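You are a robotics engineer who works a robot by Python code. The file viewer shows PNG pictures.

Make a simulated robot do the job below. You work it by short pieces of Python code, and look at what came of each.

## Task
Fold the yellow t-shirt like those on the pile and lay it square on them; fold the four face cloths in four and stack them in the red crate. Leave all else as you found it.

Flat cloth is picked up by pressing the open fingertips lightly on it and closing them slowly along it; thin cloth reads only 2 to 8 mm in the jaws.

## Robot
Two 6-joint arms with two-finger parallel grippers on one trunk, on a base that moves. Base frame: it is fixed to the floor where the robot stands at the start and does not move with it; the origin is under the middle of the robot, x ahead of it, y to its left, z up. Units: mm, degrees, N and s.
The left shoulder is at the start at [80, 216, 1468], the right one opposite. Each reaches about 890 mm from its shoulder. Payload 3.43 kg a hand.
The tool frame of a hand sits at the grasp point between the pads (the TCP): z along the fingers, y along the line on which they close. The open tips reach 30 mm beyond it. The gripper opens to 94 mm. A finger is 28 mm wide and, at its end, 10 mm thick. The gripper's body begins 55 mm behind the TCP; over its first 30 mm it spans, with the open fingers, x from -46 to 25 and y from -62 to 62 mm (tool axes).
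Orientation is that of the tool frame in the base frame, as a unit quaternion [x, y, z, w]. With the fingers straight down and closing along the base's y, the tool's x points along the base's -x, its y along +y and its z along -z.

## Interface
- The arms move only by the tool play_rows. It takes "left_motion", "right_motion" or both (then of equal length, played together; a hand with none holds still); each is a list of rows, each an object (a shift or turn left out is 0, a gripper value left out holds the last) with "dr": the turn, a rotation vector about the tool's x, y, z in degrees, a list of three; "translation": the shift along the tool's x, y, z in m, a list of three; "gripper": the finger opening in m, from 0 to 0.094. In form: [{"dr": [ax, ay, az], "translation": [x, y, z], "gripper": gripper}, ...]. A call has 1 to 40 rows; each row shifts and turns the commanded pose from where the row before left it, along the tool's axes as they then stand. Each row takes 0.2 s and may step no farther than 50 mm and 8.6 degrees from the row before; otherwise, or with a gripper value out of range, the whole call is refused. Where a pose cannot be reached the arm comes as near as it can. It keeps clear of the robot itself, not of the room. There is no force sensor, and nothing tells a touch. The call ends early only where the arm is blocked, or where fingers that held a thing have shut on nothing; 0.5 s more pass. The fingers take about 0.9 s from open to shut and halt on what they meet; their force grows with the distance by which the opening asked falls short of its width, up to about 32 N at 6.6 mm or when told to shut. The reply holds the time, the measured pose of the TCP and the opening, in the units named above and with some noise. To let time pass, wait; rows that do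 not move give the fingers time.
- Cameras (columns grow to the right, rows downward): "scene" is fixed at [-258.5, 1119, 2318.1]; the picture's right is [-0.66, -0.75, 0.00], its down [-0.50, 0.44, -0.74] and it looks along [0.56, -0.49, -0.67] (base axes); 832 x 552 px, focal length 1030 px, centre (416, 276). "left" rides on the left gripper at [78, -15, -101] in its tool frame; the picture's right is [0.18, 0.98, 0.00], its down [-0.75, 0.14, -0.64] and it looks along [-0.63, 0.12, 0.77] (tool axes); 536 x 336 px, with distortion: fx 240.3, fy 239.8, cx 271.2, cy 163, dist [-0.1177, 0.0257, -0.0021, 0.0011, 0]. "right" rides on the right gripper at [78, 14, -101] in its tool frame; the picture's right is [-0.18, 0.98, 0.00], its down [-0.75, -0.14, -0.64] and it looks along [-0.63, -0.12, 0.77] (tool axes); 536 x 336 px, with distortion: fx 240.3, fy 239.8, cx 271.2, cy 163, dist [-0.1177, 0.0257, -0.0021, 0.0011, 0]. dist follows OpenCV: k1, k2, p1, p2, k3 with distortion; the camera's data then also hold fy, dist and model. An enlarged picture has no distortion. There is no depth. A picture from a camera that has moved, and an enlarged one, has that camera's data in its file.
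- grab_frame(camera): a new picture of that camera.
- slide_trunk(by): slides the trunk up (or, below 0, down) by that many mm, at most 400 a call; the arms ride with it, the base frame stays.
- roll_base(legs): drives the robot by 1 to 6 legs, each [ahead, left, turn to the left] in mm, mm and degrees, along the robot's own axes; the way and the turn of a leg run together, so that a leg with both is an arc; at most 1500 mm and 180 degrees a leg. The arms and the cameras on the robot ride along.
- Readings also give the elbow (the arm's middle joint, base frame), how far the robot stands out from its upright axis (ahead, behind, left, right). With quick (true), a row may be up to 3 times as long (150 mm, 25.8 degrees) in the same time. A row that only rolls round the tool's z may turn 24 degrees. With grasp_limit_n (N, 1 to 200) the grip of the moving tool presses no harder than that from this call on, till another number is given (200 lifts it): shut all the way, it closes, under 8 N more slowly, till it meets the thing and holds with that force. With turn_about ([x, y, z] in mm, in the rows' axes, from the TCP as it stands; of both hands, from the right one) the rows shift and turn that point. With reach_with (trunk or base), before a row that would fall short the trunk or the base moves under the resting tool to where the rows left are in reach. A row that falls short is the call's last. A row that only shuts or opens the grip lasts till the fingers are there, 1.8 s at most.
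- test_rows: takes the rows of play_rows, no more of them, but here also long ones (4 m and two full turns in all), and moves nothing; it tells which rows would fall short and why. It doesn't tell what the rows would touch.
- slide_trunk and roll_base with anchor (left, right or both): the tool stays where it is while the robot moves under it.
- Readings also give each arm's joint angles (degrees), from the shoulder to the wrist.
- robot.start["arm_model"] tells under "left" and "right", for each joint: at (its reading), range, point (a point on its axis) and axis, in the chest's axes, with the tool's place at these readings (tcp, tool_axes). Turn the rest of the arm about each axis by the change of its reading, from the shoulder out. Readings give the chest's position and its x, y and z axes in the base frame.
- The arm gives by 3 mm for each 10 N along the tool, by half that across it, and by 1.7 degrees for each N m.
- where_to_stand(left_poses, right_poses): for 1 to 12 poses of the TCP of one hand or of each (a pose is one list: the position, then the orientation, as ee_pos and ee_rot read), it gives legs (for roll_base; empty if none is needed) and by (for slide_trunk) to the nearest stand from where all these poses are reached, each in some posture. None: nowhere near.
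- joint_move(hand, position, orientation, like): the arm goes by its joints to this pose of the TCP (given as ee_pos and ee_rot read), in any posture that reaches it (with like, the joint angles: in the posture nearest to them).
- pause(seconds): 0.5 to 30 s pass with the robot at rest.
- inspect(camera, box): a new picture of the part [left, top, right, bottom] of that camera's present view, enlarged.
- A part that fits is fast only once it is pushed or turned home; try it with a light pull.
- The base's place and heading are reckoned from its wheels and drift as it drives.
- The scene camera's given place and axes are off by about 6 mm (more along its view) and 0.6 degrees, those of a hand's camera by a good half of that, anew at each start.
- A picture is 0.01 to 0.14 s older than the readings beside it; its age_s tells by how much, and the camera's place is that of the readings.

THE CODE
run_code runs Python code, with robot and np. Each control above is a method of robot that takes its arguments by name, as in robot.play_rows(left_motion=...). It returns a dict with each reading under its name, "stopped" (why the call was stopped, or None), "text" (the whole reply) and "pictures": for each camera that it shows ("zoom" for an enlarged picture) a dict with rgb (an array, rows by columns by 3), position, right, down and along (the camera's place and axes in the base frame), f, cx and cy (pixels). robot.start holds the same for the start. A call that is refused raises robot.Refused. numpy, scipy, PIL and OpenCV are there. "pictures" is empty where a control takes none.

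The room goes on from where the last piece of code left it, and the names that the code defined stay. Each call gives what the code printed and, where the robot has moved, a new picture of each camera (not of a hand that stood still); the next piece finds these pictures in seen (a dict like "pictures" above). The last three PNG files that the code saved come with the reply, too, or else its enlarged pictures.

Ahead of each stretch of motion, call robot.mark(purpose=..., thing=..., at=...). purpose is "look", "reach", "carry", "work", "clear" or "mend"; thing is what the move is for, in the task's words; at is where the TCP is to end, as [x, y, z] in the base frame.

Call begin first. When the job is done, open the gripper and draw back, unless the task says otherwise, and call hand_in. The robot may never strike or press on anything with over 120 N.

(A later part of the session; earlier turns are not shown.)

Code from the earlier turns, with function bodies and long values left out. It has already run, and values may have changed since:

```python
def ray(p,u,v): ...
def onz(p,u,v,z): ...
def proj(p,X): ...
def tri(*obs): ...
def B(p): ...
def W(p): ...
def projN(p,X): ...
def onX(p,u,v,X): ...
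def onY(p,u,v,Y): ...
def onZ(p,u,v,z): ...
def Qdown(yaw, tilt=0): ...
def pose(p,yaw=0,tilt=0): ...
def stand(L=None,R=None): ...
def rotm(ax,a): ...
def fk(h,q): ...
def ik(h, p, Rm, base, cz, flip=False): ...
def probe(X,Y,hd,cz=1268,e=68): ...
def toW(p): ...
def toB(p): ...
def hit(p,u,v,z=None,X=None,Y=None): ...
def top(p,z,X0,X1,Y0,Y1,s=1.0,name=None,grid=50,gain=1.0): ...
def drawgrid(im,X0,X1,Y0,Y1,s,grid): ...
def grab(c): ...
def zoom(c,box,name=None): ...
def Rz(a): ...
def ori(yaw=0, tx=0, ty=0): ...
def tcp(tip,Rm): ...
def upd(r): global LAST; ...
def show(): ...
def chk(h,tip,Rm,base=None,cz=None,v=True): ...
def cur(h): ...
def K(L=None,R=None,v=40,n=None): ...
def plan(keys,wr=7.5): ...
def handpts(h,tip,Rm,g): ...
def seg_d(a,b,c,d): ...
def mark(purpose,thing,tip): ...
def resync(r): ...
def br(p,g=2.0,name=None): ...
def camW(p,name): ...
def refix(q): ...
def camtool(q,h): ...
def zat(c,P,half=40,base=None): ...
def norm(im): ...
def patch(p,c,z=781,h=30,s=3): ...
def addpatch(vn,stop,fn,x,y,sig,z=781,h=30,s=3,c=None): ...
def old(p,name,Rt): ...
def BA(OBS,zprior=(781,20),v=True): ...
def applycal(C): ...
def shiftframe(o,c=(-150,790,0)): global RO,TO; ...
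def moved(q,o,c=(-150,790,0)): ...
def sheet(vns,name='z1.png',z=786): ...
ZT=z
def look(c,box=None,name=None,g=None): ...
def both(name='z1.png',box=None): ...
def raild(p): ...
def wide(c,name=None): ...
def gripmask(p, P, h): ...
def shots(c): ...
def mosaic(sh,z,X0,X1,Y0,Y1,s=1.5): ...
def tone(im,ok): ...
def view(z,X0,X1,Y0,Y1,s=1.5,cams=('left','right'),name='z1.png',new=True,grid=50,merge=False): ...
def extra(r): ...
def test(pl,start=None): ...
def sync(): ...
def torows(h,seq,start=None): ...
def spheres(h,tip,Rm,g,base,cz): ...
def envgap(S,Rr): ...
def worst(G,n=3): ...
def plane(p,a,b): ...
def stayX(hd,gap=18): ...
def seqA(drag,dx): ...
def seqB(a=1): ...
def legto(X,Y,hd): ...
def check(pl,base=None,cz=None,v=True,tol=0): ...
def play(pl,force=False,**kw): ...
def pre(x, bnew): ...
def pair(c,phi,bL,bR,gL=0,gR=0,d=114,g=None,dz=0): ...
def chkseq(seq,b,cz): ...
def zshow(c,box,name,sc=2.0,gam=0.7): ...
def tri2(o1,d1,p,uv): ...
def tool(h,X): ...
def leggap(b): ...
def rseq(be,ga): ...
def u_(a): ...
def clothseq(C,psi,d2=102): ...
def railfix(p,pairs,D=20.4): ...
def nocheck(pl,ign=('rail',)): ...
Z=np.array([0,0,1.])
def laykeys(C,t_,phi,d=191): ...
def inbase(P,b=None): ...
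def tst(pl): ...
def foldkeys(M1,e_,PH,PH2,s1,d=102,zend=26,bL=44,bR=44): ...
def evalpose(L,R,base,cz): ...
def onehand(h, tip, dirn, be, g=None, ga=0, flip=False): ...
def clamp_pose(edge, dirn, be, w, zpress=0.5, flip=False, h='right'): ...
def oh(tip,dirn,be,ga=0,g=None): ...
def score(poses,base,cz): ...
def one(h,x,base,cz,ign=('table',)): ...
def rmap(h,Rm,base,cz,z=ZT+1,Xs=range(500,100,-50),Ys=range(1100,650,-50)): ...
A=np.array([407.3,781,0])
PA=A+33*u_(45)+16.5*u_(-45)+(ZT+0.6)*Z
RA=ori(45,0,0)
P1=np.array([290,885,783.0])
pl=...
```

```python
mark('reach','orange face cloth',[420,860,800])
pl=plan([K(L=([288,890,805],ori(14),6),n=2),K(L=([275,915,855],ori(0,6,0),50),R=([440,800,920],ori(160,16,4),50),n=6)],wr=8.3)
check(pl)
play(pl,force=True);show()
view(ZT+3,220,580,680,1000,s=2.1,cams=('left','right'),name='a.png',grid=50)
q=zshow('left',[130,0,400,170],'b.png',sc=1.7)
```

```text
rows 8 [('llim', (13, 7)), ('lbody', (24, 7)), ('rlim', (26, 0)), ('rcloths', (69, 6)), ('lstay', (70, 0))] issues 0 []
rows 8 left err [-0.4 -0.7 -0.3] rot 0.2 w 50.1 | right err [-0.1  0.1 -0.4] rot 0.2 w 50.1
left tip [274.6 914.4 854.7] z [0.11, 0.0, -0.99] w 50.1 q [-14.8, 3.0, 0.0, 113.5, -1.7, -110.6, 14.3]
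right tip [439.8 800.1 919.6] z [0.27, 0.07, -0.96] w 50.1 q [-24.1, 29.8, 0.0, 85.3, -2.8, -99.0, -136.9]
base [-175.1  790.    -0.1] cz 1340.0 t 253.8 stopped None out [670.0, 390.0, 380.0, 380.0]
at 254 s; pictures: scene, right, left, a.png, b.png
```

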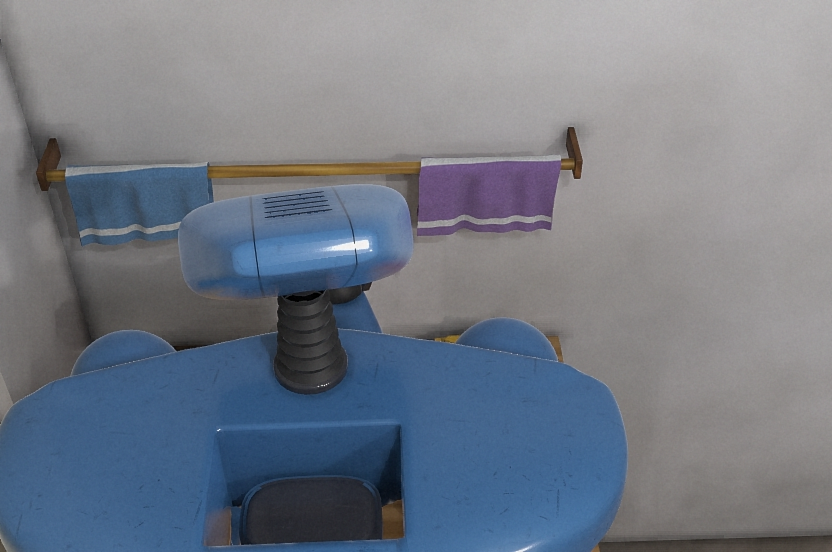

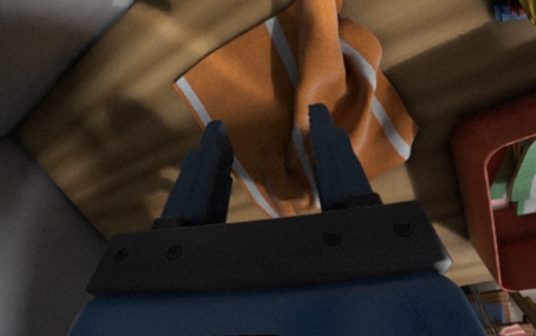

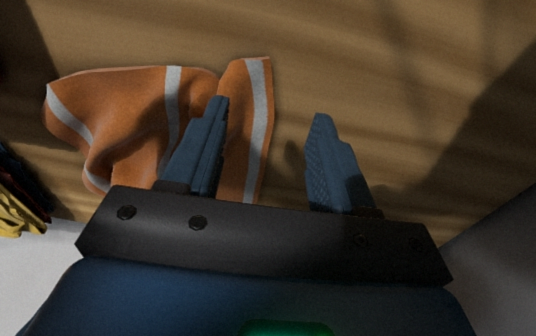

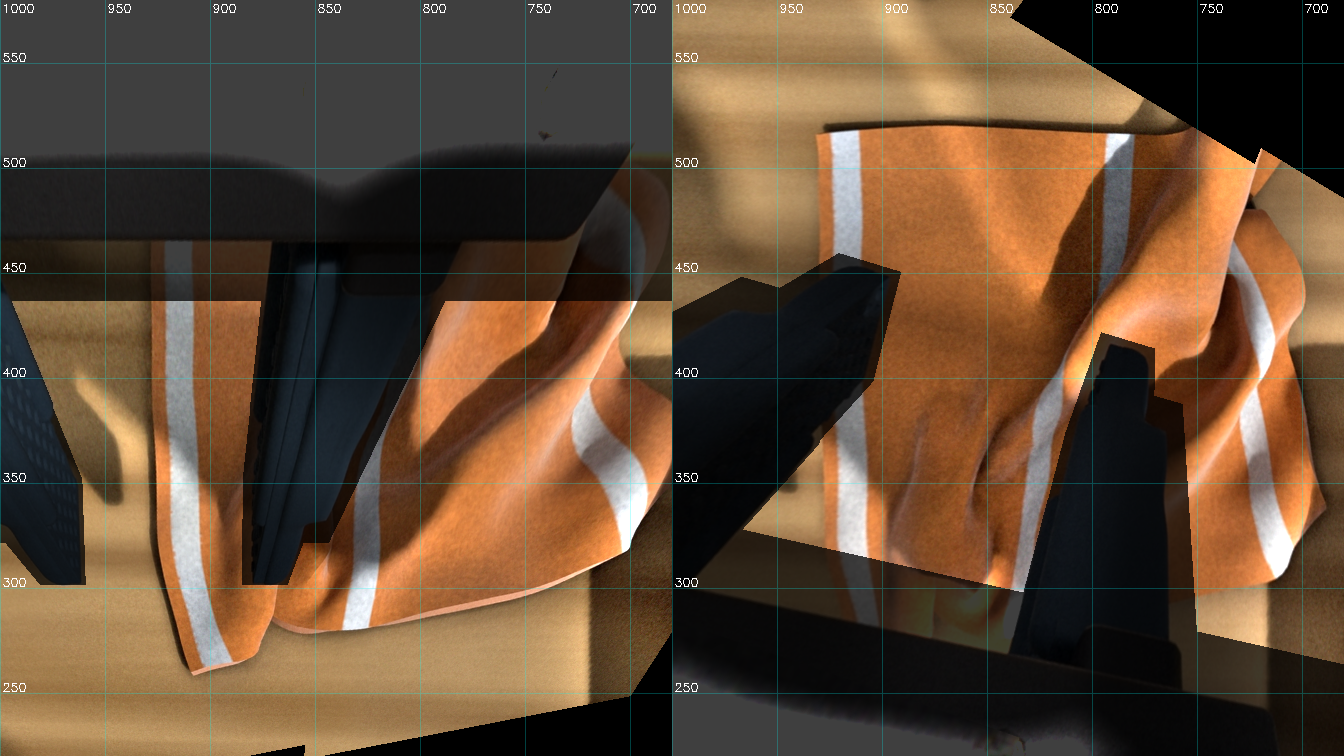

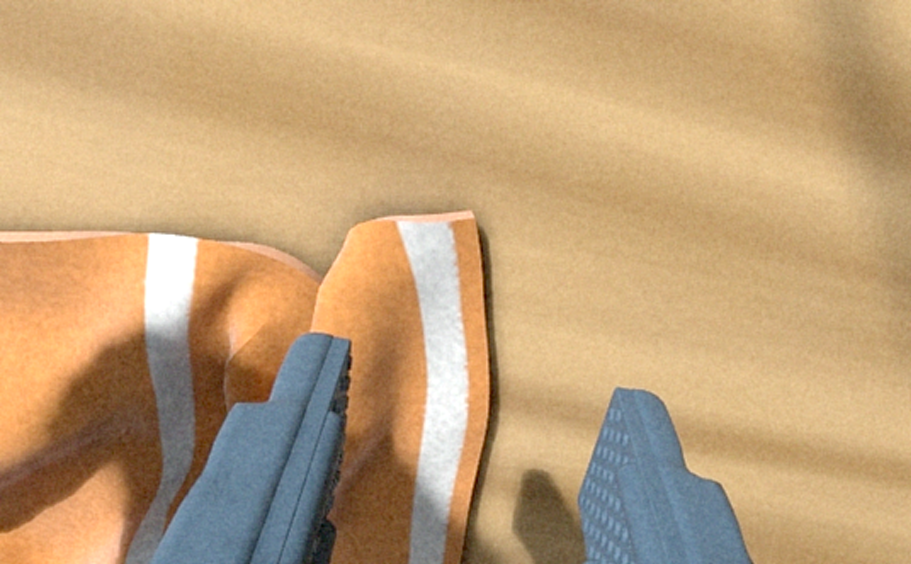

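```python
mark('work','orange face cloth',[285,1020,783])
R0=ori(-3)
pl=plan([K(L=([300,938,805],ori(-2,1,0),50),n=3),K(L=([300,942,782.2],R0,50),n=3),K(L=([300,942,782.2],R0,50),n=1),K(L=([283,1022,782.2],ori(-10),50),n=6),K(L=([283,1022,782.2],ori(-10),50),n=1),K(L=([275,1000,825],ori(-10,3,0),50),n=3)])
check(pl)
play(pl,force=True);show()
view(ZT+3,200,560,700,1040,s=2,cams=('left','right'),name='a.png',grid=50)
q=zshow('left',[100,0,370,170],'b.png',sc=1.7)
```

```text
rows 17 [('llim', (20, 0)), ('lbody', (34, 0)), ('arms', (75, 0)), ('lstay', (77, 0)), ('ltable', (84, 5))] issues 0 []
rows 17 left err [-0.1 -0.4 -0.3] rot 0.3 w 50.1
left tip [274.9 999.6 824.7] z [0.05, 0.0, -1.0] w 50.1 q [-1.0, 1.7, 0.0, 109.5, -0.2, -108.2, -9.1]
right tip [440.  799.9 919.4] z [0.27, 0.07, -0.96] w 50.1 q [-24.0, 29.8, 0.0, 85.4, -2.8, -99.0, -136.8]
base [-174.8  790.4   -0.1] cz 1340.0 t 257.6 stopped None out [670.0, 390.0, 380.0, 380.0]
at 258 s; pictures: scene, left, a.png, b.png
```

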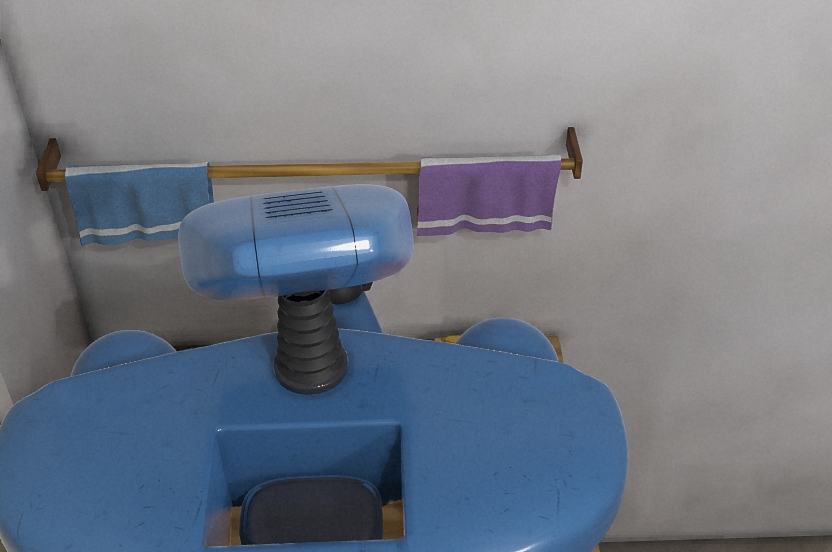

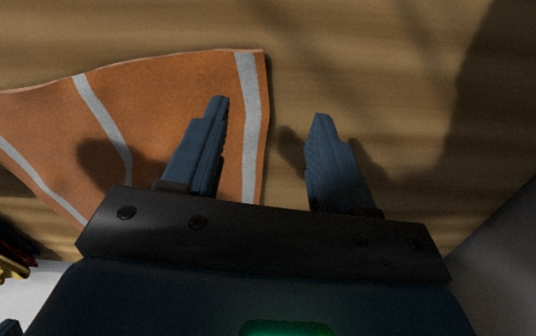

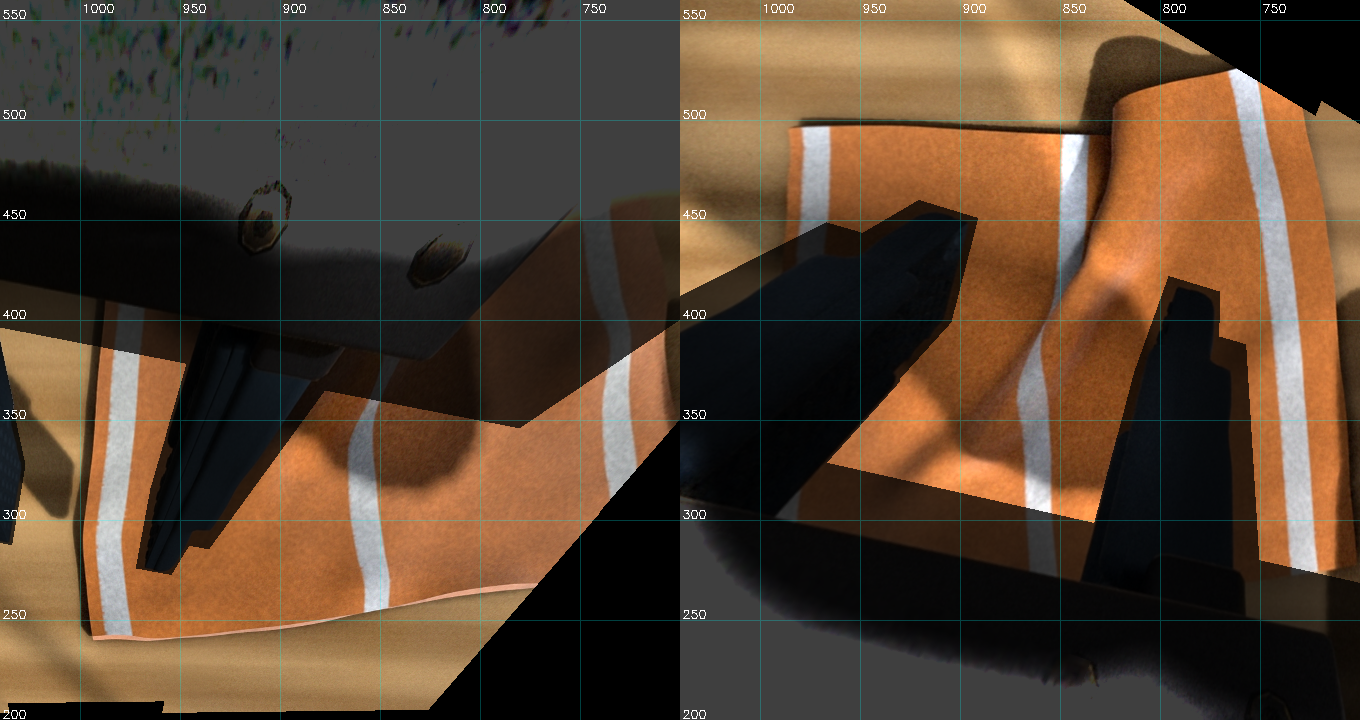

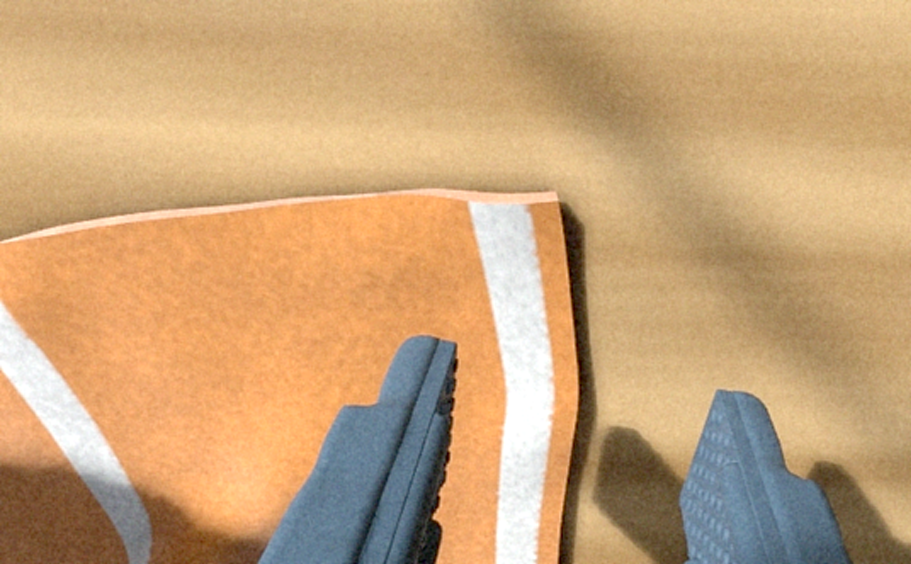

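```python
def wp(d,base,cz,ign=('table',)):
    G=evalpose(d['L'],d['R'],base,cz);G={k:v for k,v in G.items() if k[1:] not in ign}
    k=min(G,key=G.get);return k,round(G[k])
def seq(C,phi=150):
    t=u_(phi-90);C=np.array([C[0],C[1],ZT])
    S={}
    for i,k in enumerate(laykeys(C,t,phi)): S['lay%d'%i]=dict(L=k['left'][:2]+(8,),R=k['right'][:2]+(8,))
    S['hov']=pair(C+70*Z,phi-90,6,6,-2,2,d=104,g=44)
    S['pin']=pair(C+3*Z,phi-90,0,0,-2,2,d=102,g=44)
    S['up']=pair(C+135*Z,phi-85,18,18,-2,2,d=102,g=9)
    return S
P0=dict(L=(np.array([290,857,ZT+1]),ori(0),44),R=(np.array([460,845,ZT+1]),ori(180),44))
res=[]
for hd in (0,8,16):
  for Y in (790,830):
    for dX in (-2,-20):
      for cz in (1310,1340,1370):
        b=(stayX(hd)+dX,Y,hd)
        for Cx in (470,500,530):
          Cc=np.array([b[0],b[1],0])+Rz(hd)@np.array([Cx,70,0])
          S=seq(Cc,150+hd/2);S['P0']=P0
          w=[(wp(d,b,cz),n) for n,d in S.items()];m=min(w,key=lambda x:x[0][1])
          res.append((m[0][1],np.round(b).tolist(),cz,np.round(Cc[:2]).tolist(),m[1],m[0][0]))
res.sort(key=lambda x:-x[0])
for r in res[:14]: print(r)
print('crate')
def crateposes(zs=803,Yc=545):
    return {'c0':pair([305,Yc,zs+185],90,30,30,-2,2,d=102,g=9),'c1':pair([305,Yc,zs+112],90,28,28,-2,2,d=102,g=9),'c2':pair([250,Yc,zs+62],90,27,27,-2,2,d=102,g=9),'c3':pair([195,Yc,zs+17],90,24,24,-2,2,d=102,g=28),'c4':pair([195,Yc,zs+110],90,28,28,-2,2,d=102,g=30)}
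for b in [(-245,550,0),(-245,600,0),(-245,700,0),(-280,550,0),(-280,620,0),(-280,700,0),(-320,600,0),(-320,700,0)]:
    for cz in (1340,1400,1460,1503):
        print(b,cz,[wp(d,b,cz) for d in crateposes().values()])
```

```text
(11, [-166.0, 790.0, 8.0], 1370, [319.0, 929.0], 'pin', 'arms')
(11, [-184.0, 830.0, 8.0], 1370, [301.0, 969.0], 'pin', 'arms')
(11, [-173.0, 790.0, 16.0], 1370, [288.0, 995.0], 'lay3', 'lstay')
(11, [-173.0, 790.0, 16.0], 1370, [317.0, 1003.0], 'lay3', 'lbody')
(11, [-191.0, 790.0, 16.0], 1370, [270.0, 995.0], 'lay3', 'lstay')
(11, [-191.0, 790.0, 16.0], 1370, [299.0, 1003.0], 'lay3', 'lbody')
(9, [-166.0, 830.0, 8.0], 1370, [319.0, 969.0], 'P0', 'arms')
(8, [-156.0, 830.0, 0.0], 1340, [374.0, 900.0], 'P0', 'arms')
(8, [-166.0, 790.0, 8.0], 1340, [319.0, 929.0], 'up', 'rlim')
(8, [-184.0, 790.0, 8.0], 1340, [301.0, 929.0], 'up', 'rlim')
(8, [-173.0, 790.0, 16.0], 1340, [317.0, 1003.0], 'P0', 'arms')
(8, [-191.0, 790.0, 16.0], 1340, [299.0, 1003.0], 'P0', 'arms')
(5, [-173.0, 790.0, 16.0], 1340, [288.0, 995.0], 'up', 'rlim')
(5, [-191.0, 790.0, 16.0], 1340, [270.0, 995.0], 'up', 'rlim')
crate
(-245, 550, 0) 1340 [('arms', 10), ('arms', 10), ('arms', 10), ('lcrate', 8), ('arms', 10)]
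(-245, 550, 0) 1400 [('arms', 10), ('arms', 10), ('arms', 10), ('lcrate', 8), ('arms', 10)]
(-245, 550, 0) 1460 [('arms', 10), ('arms', 10), ('arms', 10), ('lcrate', 8), ('arms', 10)]
(-245, 550, 0) 1503 [('arms', 10), ('arms', 10), ('arms', 10), ('lcrate', 8), ('arms', 10)]
(-245, 600, 0) 1340 [('arms', 10), ('arms', 10), ('arms', 10), ('lcrate', 8), ('lbody', 9)]
(-245, 600, 0) 1400 [('arms', 10), ('arms', 10), ('arms', 10), ('lcrate', 8), ('arms', 10)]
(-245, 600, 0) 1460 [('arms', 10), ('arms', 10), ('arms', 10), ('lcrate', 8), ('arms', 10)]
(-245, 600, 0) 1503 [('arms', 10), ('arms', 10), ('arms', 10), ('lcrate', 8), ('arms', 10)]
(-245, 700, 0) 1340 [('arms', 10), ('arms', 10), ('arms', 10), ('lcrate', 8), ('arms', 10)]
(-245, 700, 0) 1400 [('arms', 10), ('arms', 10), ('arms', 10), ('lcrate', 8), ('arms', 10)]
(-245, 700, 0) 1460 [('arms', 10), ('arms', 10), ('arms', 10), ('lcrate', 8), ('arms', 10)]
(-245, 700, 0) 1503 [('arms', 10), ('arms', 10), ('arms', 10), ('lcrate', 8), ('arms', 10)]
(-280, 550, 0) 1340 [('arms', 10), ('arms', 10), ('arms', 10), ('lcrate', 8), ('arms', 10)]
(-280, 550, 0) 1400 [('arms', 10), ('arms', 10), ('arms', 10), ('lcrate', 8), ('arms', 10)]
(-280, 550, 0) 1460 [('arms', 10), ('arms', 10), ('arms', 10), ('lcrate', 8), ('arms', 10)]
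(-280, 550, 0) 1503 [('arms', 10), ('arms', 10), ('arms', 10), ('lcrate', 8), ('arms', 10)]
(-280, 620, 0) 1340 [('arms', 10), ('arms', 10), ('arms', 10), ('lcrate', 8), ('arms', 10)]
(-280, 620, 0) 1400 [('arms', 10), ('arms', 10), ('arms', 10), ('lcrate', 8), ('arms', 10)]
(-280, 620, 0) 1460 [('arms', 10), ('arms', 10), ('arms', 10), ('lcrate', 8), ('lbody', 7)]
(-280, 620, 0) 1503 [('arms', 10), ('arms', 10), ('arms', 10), ('lcrate', 8), ('lbody', 7)]
(-280, 700, 0) 1340 [('arms', 10), ('arms', 10), ('arms', 10), ('lcrate', 8), ('arms', 10)]
(-280, 700, 0) 1400 [('arms', 10), ('arms', 10), ('arms', 10), ('lcrate', 8), ('arms', 10)]
(-280, 700, 0) 1460 [('arms', 10), ('arms', 10), ('arms', 10), ('lcrate', 8), ('arms', 10)]
(-280, 700, 0) 1503 [('arms', 10), ('arms', 10), ('arms', 10), ('lcrate', 8), ('arms', 10)]
(-320, 600, 0) 1340 [('arms', 10), ('arms', 10), ('arms', 10), ('lcrate', 8), ('arms', 10)]
(-320, 600, 0) 1400 [('arms', 10), ('arms', 10), ('arms', 10), ('lcrate', 8), ('arms', 10)]
(-320, 600, 0) 1460 [('arms', 10), ('arms', 10), ('arms', 10), ('lcrate', 8), ('arms', 10)]
(-320, 600, 0) 1503 [('arms', 10), ('arms', 10), ('arms', 10), ('lcrate', 8), ('arms', 10)]
(-320, 700, 0) 1340 [('arms', 10), ('arms', 10), ('arms', 10), ('lcrate', 8), ('arms', 10)]
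(-320, 700, 0) 1400 [('arms', 10), ('arms', 10), ('arms', 10), ('lcrate', 8), ('arms', 10)]
(-320, 700, 0) 1460 [('arms', 10), ('arms', 10), ('arms', 10), ('lcrate', 8), ('arms', 10)]
(-320, 700, 0) 1503 [('arms', 10), ('arms', 10), ('arms', 10), ('lcrate', 8), ('arms', 10)]
at 258 s; pictures: none, as the robot has not moved
```

```python
def wl(d,base,cz,n=3,ign=('table',)):
    G=evalpose(d['L'],d['R'],base,cz);G={k:v for k,v in G.items() if k[1:] not in ign}
    return worst(G,n)
for b,cz,Cc,ph in [((-168,790,10),1365,(335,925),152),((-172,790,14),1370,(330,940),155),((-172,800,14),1370,(335,930),152)]:
    print(b,cz,'P0',wl(P0,b,cz,4))
    for n,d in seq(Cc,ph).items(): print('   ',n,wl(d,b,cz))
for b in [(-245,800,0),(-245,750,0),(-245,700,0),(-245,650,0)]:
    for cz in (1370,1420):
        print(b,cz,[wl(d,b,cz,2)[1] for d in crateposes().values()],[wl(d,b,cz,2)[0] for d in crateposes().values()])
```

```text
(-168, 790, 10) 1365 P0 [('arms', 18), ('rwall', 46), ('lstay', 49), ('rext', 49)]
    lay0 [('lbody', 21), ('llim', 39), ('lstay', 65)]
    lay1 [('lbody', 13), ('lstay', 44), ('llim', 46)]
    lay2 [('lbody', 6), ('lstay', 19), ('llim', 49)]
    lay3 [('lbody', 1), ('lstay', 11), ('rcrate', 36)]
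    hov [('arms', 13), ('rlim', 35), ('llim', 42)]
    pin [('arms', 11), ('rstay', 58), ('rlim', 65)]
    up [('arms', 11), ('rlim', 20), ('rstay', 38)]
(-172, 790, 14) 1370 P0 [('arms', 15), ('lstay', 46), ('rwall', 46), ('rlim', 54)]
    lay0 [('lbody', 30), ('llim', 40), ('lstay', 58)]
    lay1 [('lbody', 10), ('lstay', 42), ('llim', 47)]
    lay2 [('lbody', 7), ('lstay', 16), ('rbody', 48)]
    lay3 [('lbody', 8), ('lstay', 9), ('rbody', 36)]
    hov [('arms', 13), ('rlim', 37), ('llim', 48)]
    pin [('arms', 11), ('rstay', 62), ('rlim', 67)]
    up [('arms', 11), ('rlim', 22), ('rstay', 43)]
(-172, 800, 14) 1370 P0 [('arms', 12), ('lstay', 44), ('rwall', 46), ('rlim', 51)]
    lay0 [('lbody', 35), ('llim', 43), ('lstay', 54)]
    lay1 [('lbody', 14), ('lstay', 39), ('llim', 50)]
    lay2 [('lbody', 9), ('lstay', 14), ('rbody', 37)]
    lay3 [('lstay', 6), ('lbody', 9), ('rbody', 36)]
    hov [('arms', 13), ('rlim', 35), ('llim', 50)]
    pin [('arms', 11), ('rstay', 64), ('rlim', 65)]
    up [('arms', 11), ('rlim', 20), ('llim', 46)]
(-245, 800, 0) 1370 [('rlim', 44), ('rbody', 55), ('lstay', 22), ('lcrate', 8), ('arms', 10)] [('arms', 10), ('arms', 10), ('arms', 10), ('lstay', -5), ('lstay', -9)]
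(-245, 800, 0) 1420 [('rbody', 55), ('rbody', 51), ('lstay', 25), ('lcrate', 8), ('arms', 10)] [('arms', 10), ('arms', 10), ('arms', 10), ('lstay', 0), ('lstay', -9)]
(-245, 750, 0) 1370 [('rlim', 45), ('lstay', 43), ('lstay', 11), ('lcrate', 8), ('arms', 10)] [('arms', 10), ('arms', 10), ('arms', 10), ('lstay', -1), ('lstay', -6)]
(-245, 750, 0) 1420 [('lstay', 43), ('lstay', 42), ('lstay', 13), ('lcrate', 8), ('arms', 10)] [('arms', 10), ('arms', 10), ('arms', 10), ('lstay', 0), ('lstay', 0)]
(-245, 700, 0) 1370 [('lstay', 44), ('rbody', 35), ('lstay', 18), ('rcrate', 8), ('lstay', 18)] [('arms', 10), ('arms', 10), ('arms', 10), ('lcrate', 8), ('arms', 10)]
(-245, 700, 0) 1420 [('rbody', 35), ('rbody', 35), ('lstay', 21), ('rcrate', 8), ('lbody', 23)] [('arms', 10), ('arms', 10), ('arms', 10), ('lcrate', 8), ('arms', 10)]
(-245, 650, 0) 1370 [('lstay', 44), ('rbody', 33), ('rbody', 35), ('lcrate', 8), ('lbody', 12)] [('arms', 10), ('arms', 10), ('arms', 10), ('lbody', 8), ('arms', 10)]
(-245, 650, 0) 1420 [('rbody', 34), ('rbody', 28), ('lbody', 35), ('lcrate', 8), ('arms', 10)] [('arms', 10), ('arms', 10), ('arms', 10), ('lbody', 8), ('lbody', 3)]
at 258 s; pictures: none, as the robot has not moved
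```

```python
bn=(-168,790,10)
mark('reach','orange face cloth',[290,857,ZT+1])
r=robot.roll_base(legs=[legto(*bn)],anchor='both');resync(r)
r=robot.slide_trunk(by=25);resync(r);show()
pl=plan([K(L=([280,860,ZT+52],ori(6,2,0),44),R=([458,852,ZT+58],ori(178,3,0),10),n=6)],wr=8)
check(pl)
play(pl);show()
view(ZT+3.5,220,560,690,1010,s=2.1,cams=('left','right'),name='a.png',grid=50)
q=zshow('right',[130,0,400,170],'b.png',sc=1.7)
```

```text
left tip [ 275.1 1000.3  848.3] z [0.05, 0.0, -1.0] w 50.1 q [-12.3, 6.5, 0.0, 103.5, -0.2, -106.9, -7.7]
right tip [439.7 799.1 943.3] z [0.28, 0.07, -0.96] w 50.1 q [-14.3, 22.6, 0.0, 96.9, -3.1, -103.3, -136.9]
base [-167.6  790.3    9.9] cz 1365.1 t 260.6 stopped None out [640.0, 380.0, 380.0, 370.0]
rows 6 [('arms', (9, 5)), ('llim', (25, 0)), ('rlim', (40, 0)), ('lstay', (46, 5)), ('lbody', (47, 0))] issues 0 []
rows 6 left err [-0.4 -1.   0.6] rot 0.3 w 44.1 | right err [-0.   0.1  0.6] rot 0.2 w 10.2
left tip [279.7 859.2 833.5] z [0.04, 0.0, -1.0] w 44.1 q [-31.6, 12.1, 0.0, 93.5, -0.9, -103.8, 27.4]
right tip [458.  852.2 839.4] z [0.05, 0.0, -1.0] w 10.2 q [-17.6, 36.0, 0.0, 57.1, -1.2, -90.5, -150.5]
base [-168.3  790.3    9.9] cz 1365.1 t 262.5 stopped None out [720.0, 380.0, 380.0, 370.0]
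at 262 s; pictures: scene, right, left, a.png, b.png
```

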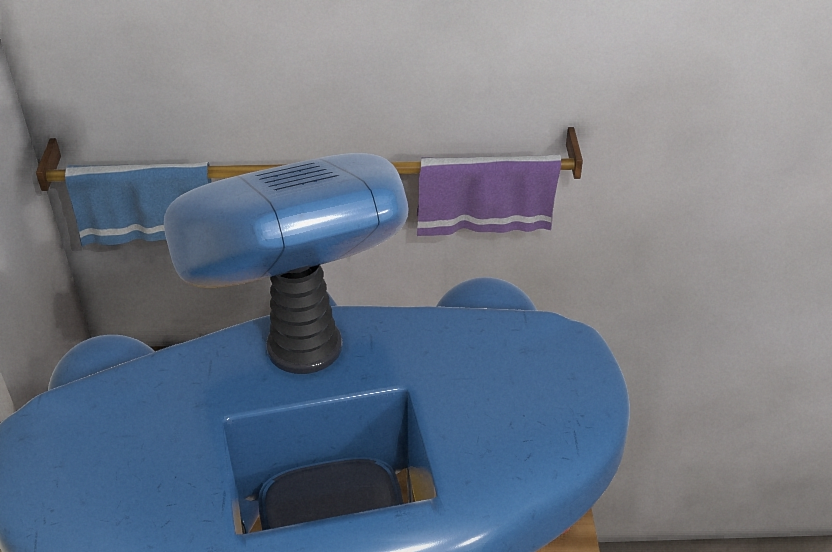

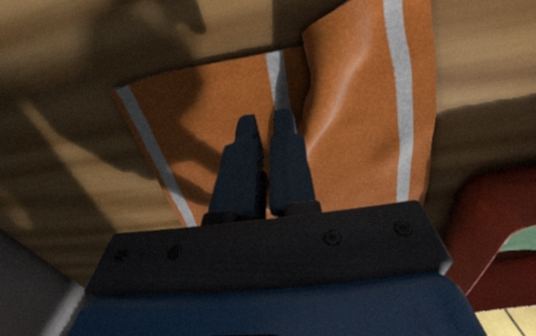

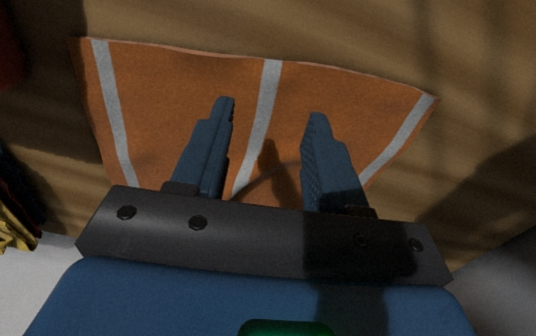

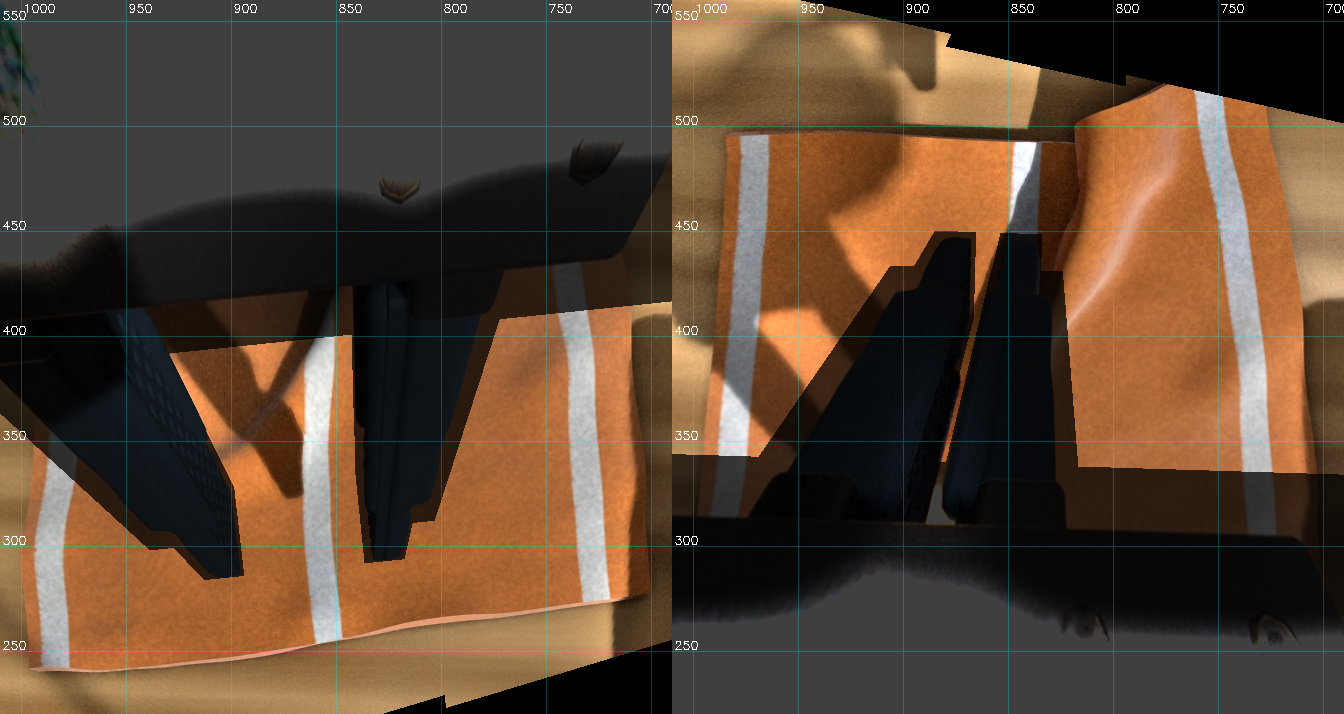

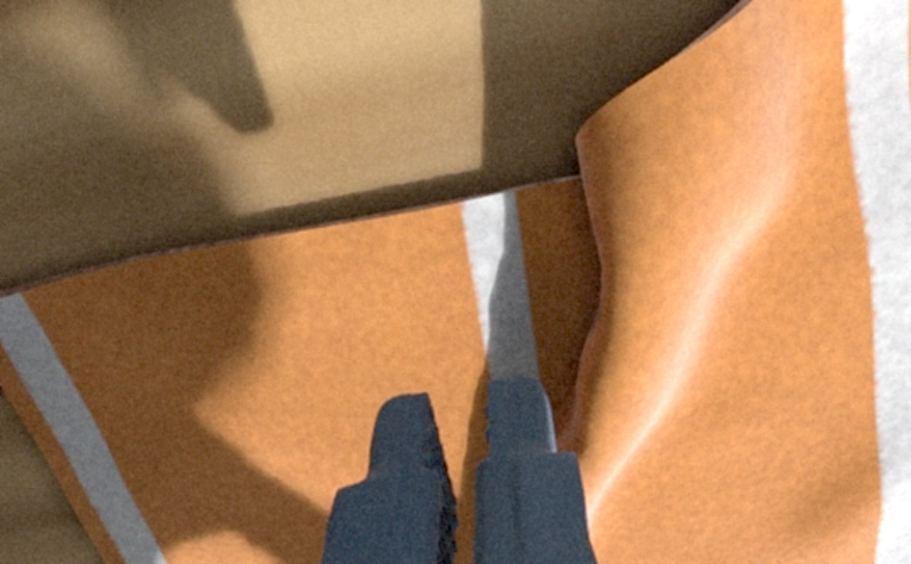

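```python
PL=np.array([288,857.5,0]);PR=np.array([461,843,0]);RL=ori(5);RR=ori(178)
pl=plan([K(L=(PL+(ZT+25)*Z+[-2,0,0],ori(5,1,0),46),R=(PR+(ZT+12)*Z+[0,1,0],ori(178,1,0),14),n=4),
 K(L=(PL+(ZT+10)*Z,RL,46),R=(PR+(ZT+6.5)*Z,RR,46),n=4),K(L=(PL+(ZT+7)*Z,RL,46),R=(PR+(ZT+6.5)*Z,RR,46),n=2),
 K(L=(PL+(ZT+0.8)*Z,RL,46),R=(PR+(ZT+0.8)*Z,RR,46),n=2)])
check(pl)
play(pl,force=True);show()
both('a.png',[170,30,370,170])
```

```text
rows 12 [('arms', (10, 0)), ('llim', (38, 0)), ('rwall', (46, 11)), ('lstay', (47, 1)), ('rext', (48, 11))] issues 0 []
rows 12 left err [ 0.2 -0.3  2.2] rot 0.5 w 44.1 | right err [-0.4 -0.   2.4] rot 0.2 w 46.2
left tip [288.4 857.3 783.9] z [0.01, 0.0, -1.0] w 44.1 q [-31.1, 14.1, 0.0, 81.8, -0.3, -95.7, 26.0]
right tip [460.7 843.  784.1] z [0.0, 0.0, -1.0] w 46.2 q [-16.2, 41.2, 0.0, 37.7, 0.0, -78.6, -151.9]
base [-168.8  790.2    9.9] cz 1365.2 t 265.3 stopped None out [730.0, 380.0, 380.0, 370.0]
at 265 s; pictures: scene, right, left, a.png
```

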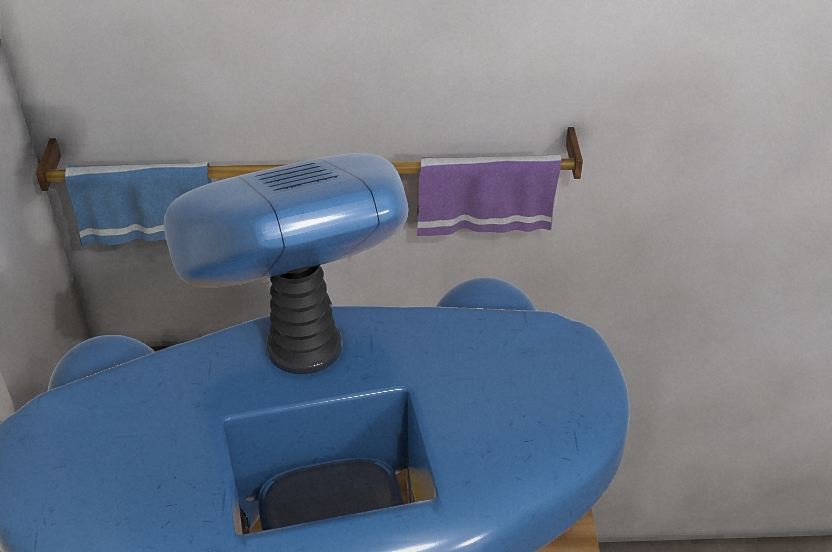

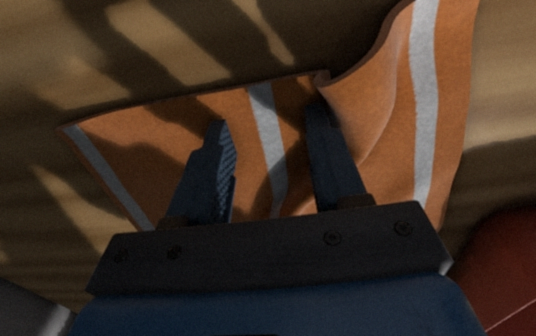

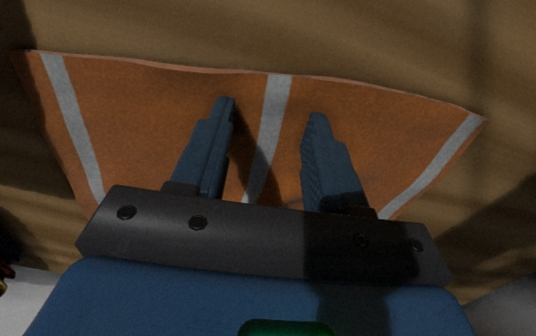

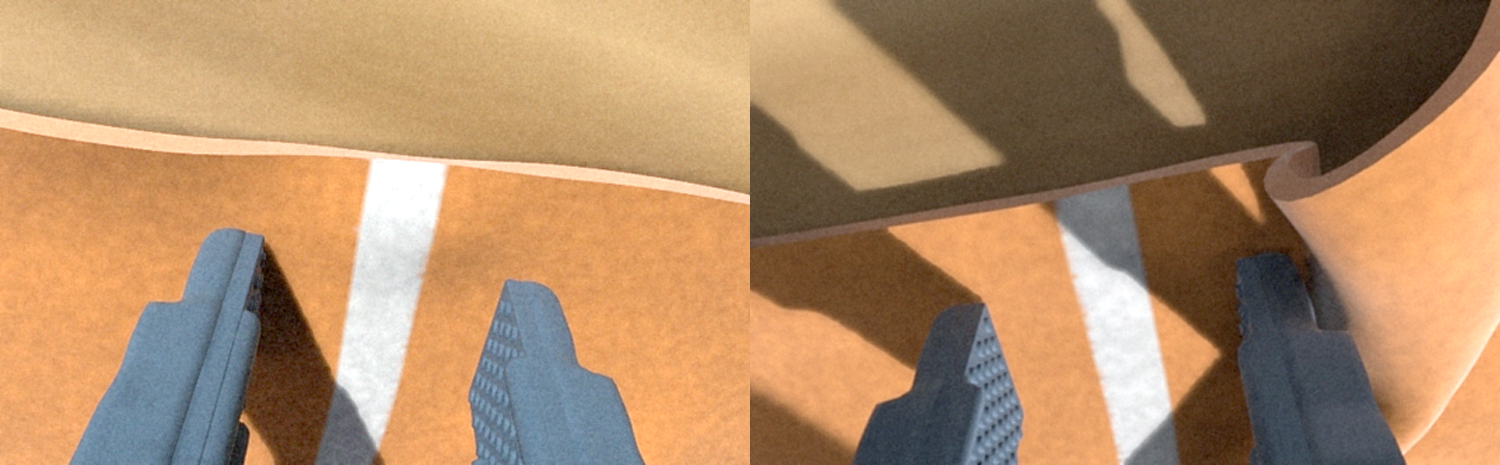

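```python
pl=plan([K(L=(PL+(ZT+0.6)*Z,RL,0),R=(PR+(ZT+0.6)*Z,RR,0),n=9),K(L=(PL+(ZT+0.6)*Z,RL,0),R=(PR+(ZT+0.6)*Z,RR,0),n=1)])
play(pl,force=True);show()
both('a.png',[170,30,370,170])
```

```text
rows 10 left err [ 0.2 -0.7  2.6] rot 0.4 w 4.5 | right err [ 0.  -0.6  2.6] rot 0.2 w 5.7
left tip [288.4 856.9 784.1] z [0.01, 0.0, -1.0] w 4.5 q [-31.0, 14.1, 0.0, 81.9, -0.2, -95.8, 26.0]
right tip [461.1 842.4 784.1] z [0.0, -0.0, -1.0] w 5.7 q [-16.2, 41.3, 0.0, 37.4, -0.2, -78.6, -151.9]
base [-168.6  789.9    9.9] cz 1365.1 t 274.1 stopped None out [730.0, 380.0, 380.0, 370.0]
at 274 s; pictures: scene, right, left, a.png
```

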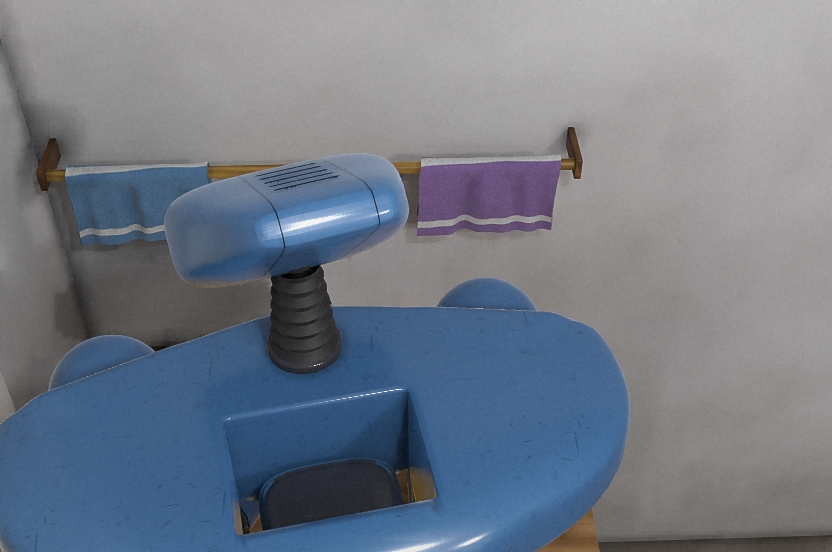

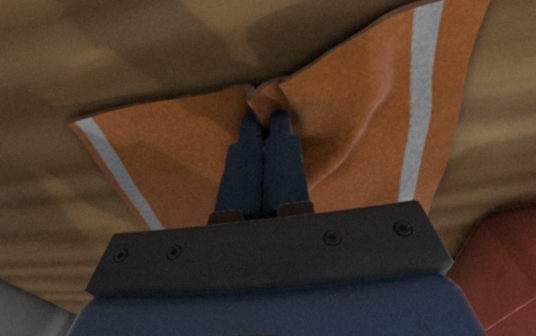

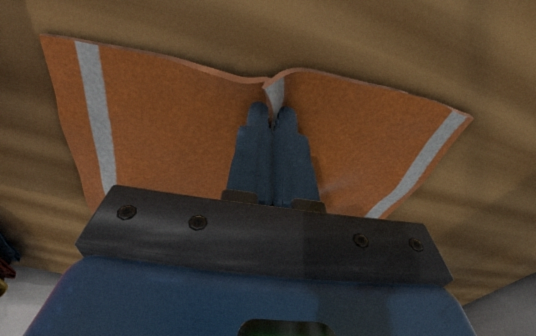

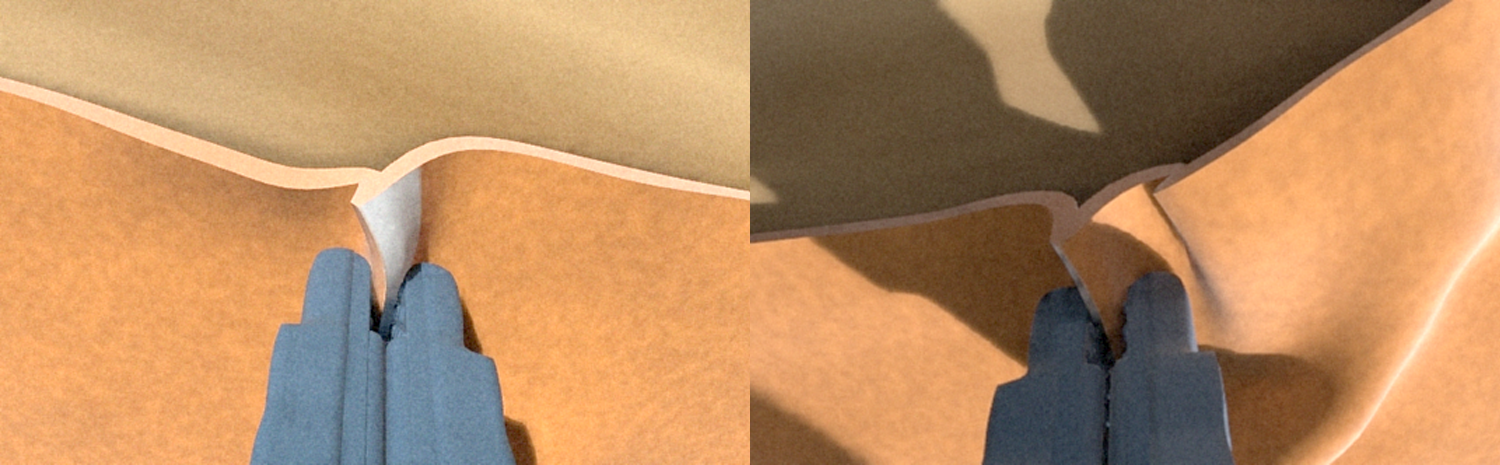

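```python
C=np.array([352,922,ZT]);PH=152;t_=u_(PH-90)
mark('work','orange face cloth',C-62*t_+17*Z)
pl=plan([K(**pair([374,851,ZT+22],175,2,2,d=177),n=2),K(**pair([372,862,ZT+85],171,10,10,d=186),n=3),K(**pair([378,920,ZT+158],161,26,26,d=190),n=4),K(**pair(C+92*t_+160*Z,PH,36,38,d=191),n=4)])
check(pl)
play(pl,force=True);show()
both('a.png',[110,0,430,200])
```

```text
rows 13 [('llim', (-14, 7)), ('arms', (14, 2)), ('lstay', (41, 5)), ('rwall', (46, 0)), ('lbody', (50, 12))] issues 5 [(5, 'llim', -1), (6, 'llim', -10), (7, 'llim', -14)]
issues 5 [(5, 'llim', -1), (6, 'llim', -10), (7, 'llim', -14), (8, 'llim', -11), (9, 'llim', -3)] [(8, 'llim', -11), (9, 'llim', -3)]
Traceback (most recent call last):
  File "code116", line 5, in <module>
    play(pl,force=True);show()
    ~~~~^^^^^^^^^^^^^^^
  File "code38", line 34, in play
    if 'fall short' in t['text']: raise RuntimeError(t['text'])
                                  ^^^^^^^^^^^^^^^^^^^^^^^^^^^^^
RuntimeError: left hand would fall short: row 7, 8 (row 7: joint 5 at its end (1 is at the shoulder); short by 30.0 mm and 5.0 degrees; another posture of the arm reaches the last pose; with reach_with the robot looks for a place from which the rows are in reach)
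at 274 s; pictures: scene
```

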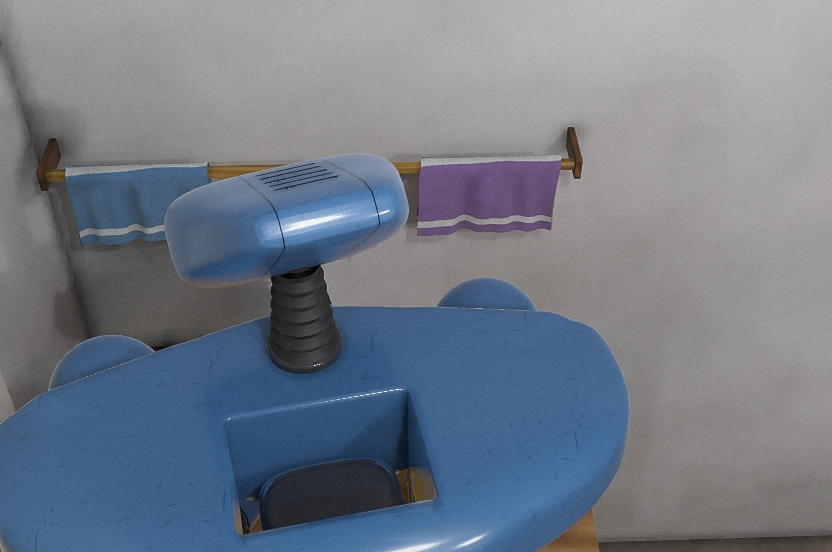

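```python
pl=plan([K(**pair([374,851,ZT+22],175,2,2,-2,0,d=177),n=2),K(**pair([376,864,ZT+85],168,12,10,-8,0,d=186),n=3),K(**pair([384,925,ZT+158],158,28,26,-9,0,d=190),n=4),K(**pair(C+92*t_+160*Z,PH,36,38,d=191),n=4)])
check(pl)
play(pl);show()
both('a.png',[110,0,430,200])
```

```text
rows 13 [('llim', (13, 7)), ('arms', (21, 2)), ('lstay', (41, 5)), ('lbody', (43, 8)), ('rwall', (46, 0))] issues 0 []
rows 13 left err [ 0.1 -0.5  0.8] rot 0.3 w 4.2 | right err [-0.3 -0.3  0.6] rot 0.2 w 5.4
left tip [ 311.  1047.4  941.7] z [0.28, 0.51, -0.81] w 4.2 q [-23.5, 8.0, 0.0, 110.9, -35.9, -105.2, -28.3]
right tip [479.3 958.1 941.4] z [0.29, 0.54, -0.79] w 5.4 q [-17.4, 28.9, 0.0, 78.8, 21.0, -75.9, -124.1]
base [-167.9  789.9    9.9] cz 1365.1 t 277.3 stopped None out [690.0, 380.0, 380.0, 370.0]
at 278 s; pictures: scene, right, left, a.png
```

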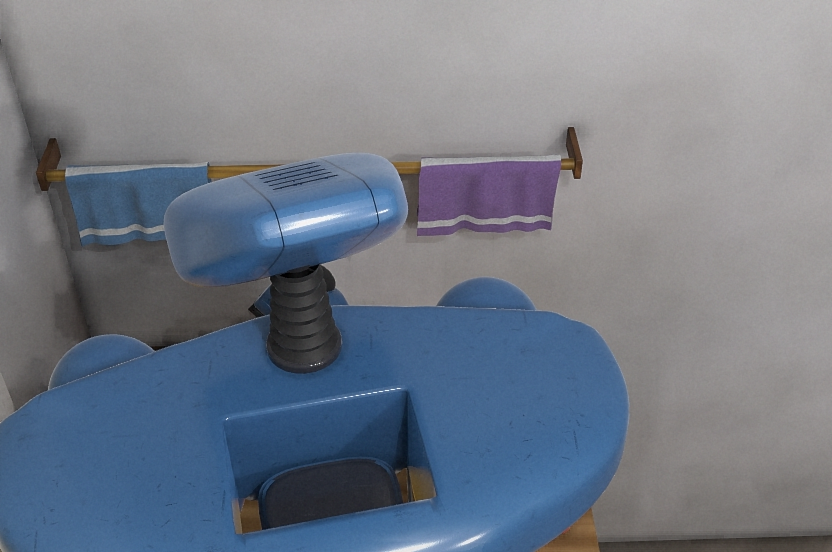

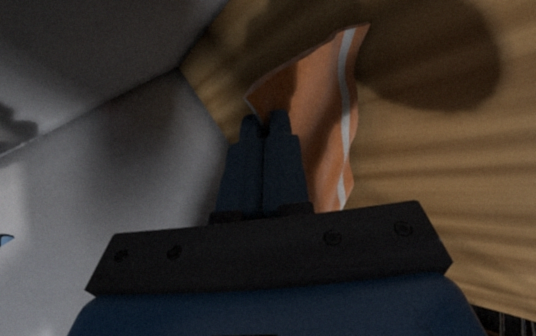

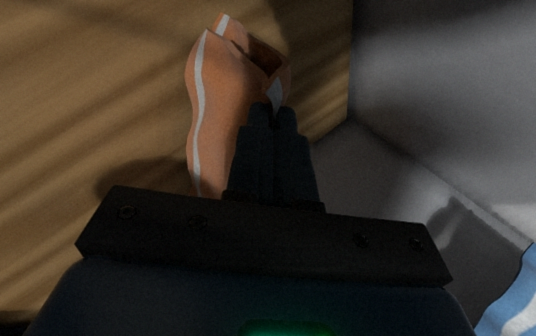

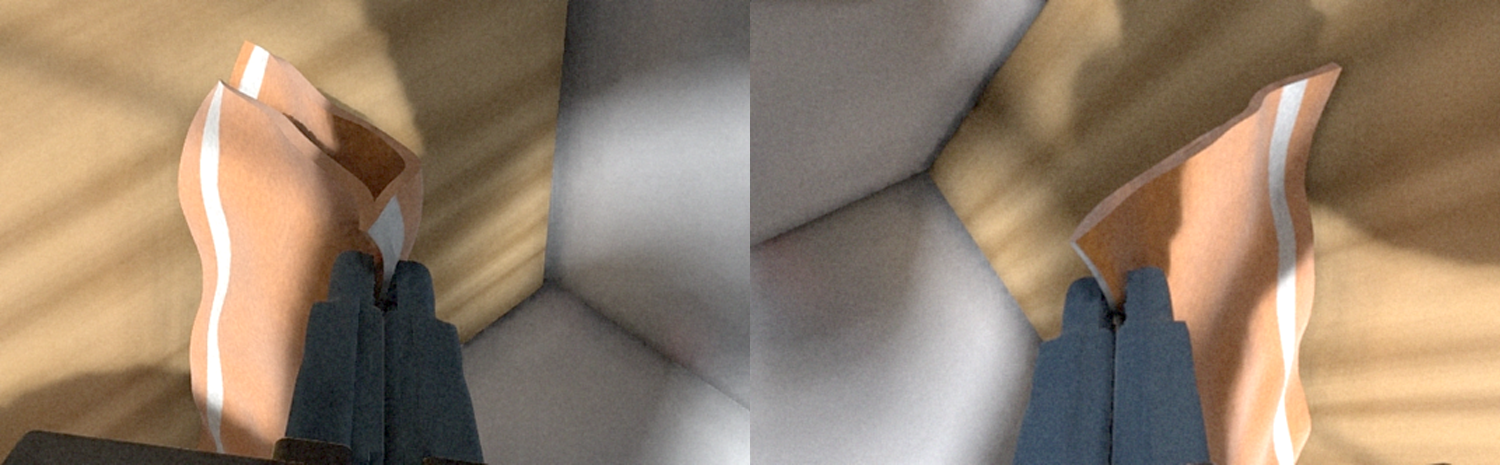

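```python
def lay2(C,PH,bL=36,bR=40,d=191):
    t=u_(PH-90)
    return [K(**pair(C+82*t+135*Z,PH,bL,38,d=d),n=1),K(**pair(C+15*t+72*Z,PH,bL,38,d=d),n=4),K(**pair(C-42*t+27*Z,PH,bL,bR,d=d),n=3),K(**pair(C-62*t+17*Z,PH,bL,bR,d=d),n=2)]
def rel2(C,PH,bL=36,bR=40,d=191):
    t=u_(PH-90)
    return [K(**pair(C-62*t+21*Z,PH,bL,bR,d=d,g=26),n=1),K(**pair(C-62*t+21*Z,PH,bL,bR,d=d,g=26),n=2),K(**pair(C-88*t+38*Z,PH,bL-4,bR-4,d=d,g=30),n=3),K(**pair(C-80*t+85*Z,PH-14,bL-10,bR-10,-6,-6,d=d,g=44),n=3),
      K(**pair(C-25*t+100*Z,PH-55,16,16,-2,0,d=170,g=46)),K(**pair(C+90*Z,PH-90,12,12,-2,2,d=125,g=46))]
p1=plan(lay2(C,PH,34));check(p1)
pl=plan(lay2(C,PH,34)+rel2(C,PH,34),wr=8);check(pl)
```

```text
rows 10 [('lbody', (8, 8)), ('lstay', (23, 9)), ('llim', (35, 0)), ('rcrate', (37, 9)), ('rtable', (46, 9))] issues 0 []
rows 30 [('lbody', (6, 16)), ('lstay', (20, 14)), ('rbody', (24, 19)), ('rlim', (33, 29)), ('rcrate', (33, 14))] issues 0 []
at 278 s; pictures: none, as the robot has not moved
```

```python
play(plan(lay2(C,PH,34)))
mark('reach','orange face cloth',C+3*Z)
play(plan(rel2(C,PH,34),wr=8));show()
view(ZT+7,180,530,750,1100,s=2,cams=('left','right'),name='a.png',grid=50)
```

```text
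rows 10 left err [ 0.2 -0.1  0.9] rot 0.2 w 4.2 | right err [-0.7 -0.4  0.8] rot 0.4 w 5.4
rows 20 left err [-0.3 -0.7  1.4] rot 0.1 w 46.2 | right err [-0.2 -0.5  1.1] rot 0.3 w 46.5
left tip [381.1 976.6 872.3] z [0.17, -0.13, -0.98] w 46.2 q [-11.1, 19.4, 0.0, 89.2, 7.2, -98.6, -115.1]
right tip [322.6 866.3 872. ] z [0.2, -0.07, -0.98] w 46.5 q [-31.7, 14.6, 0.0, 96.1, -10.9, -104.2, -23.4]
base [-168.2  790.1    9.9] cz 1365.1 t 287.6 stopped None out [610.0, 380.0, 380.0, 370.0]
at 288 s; pictures: scene, right, left, a.png
```

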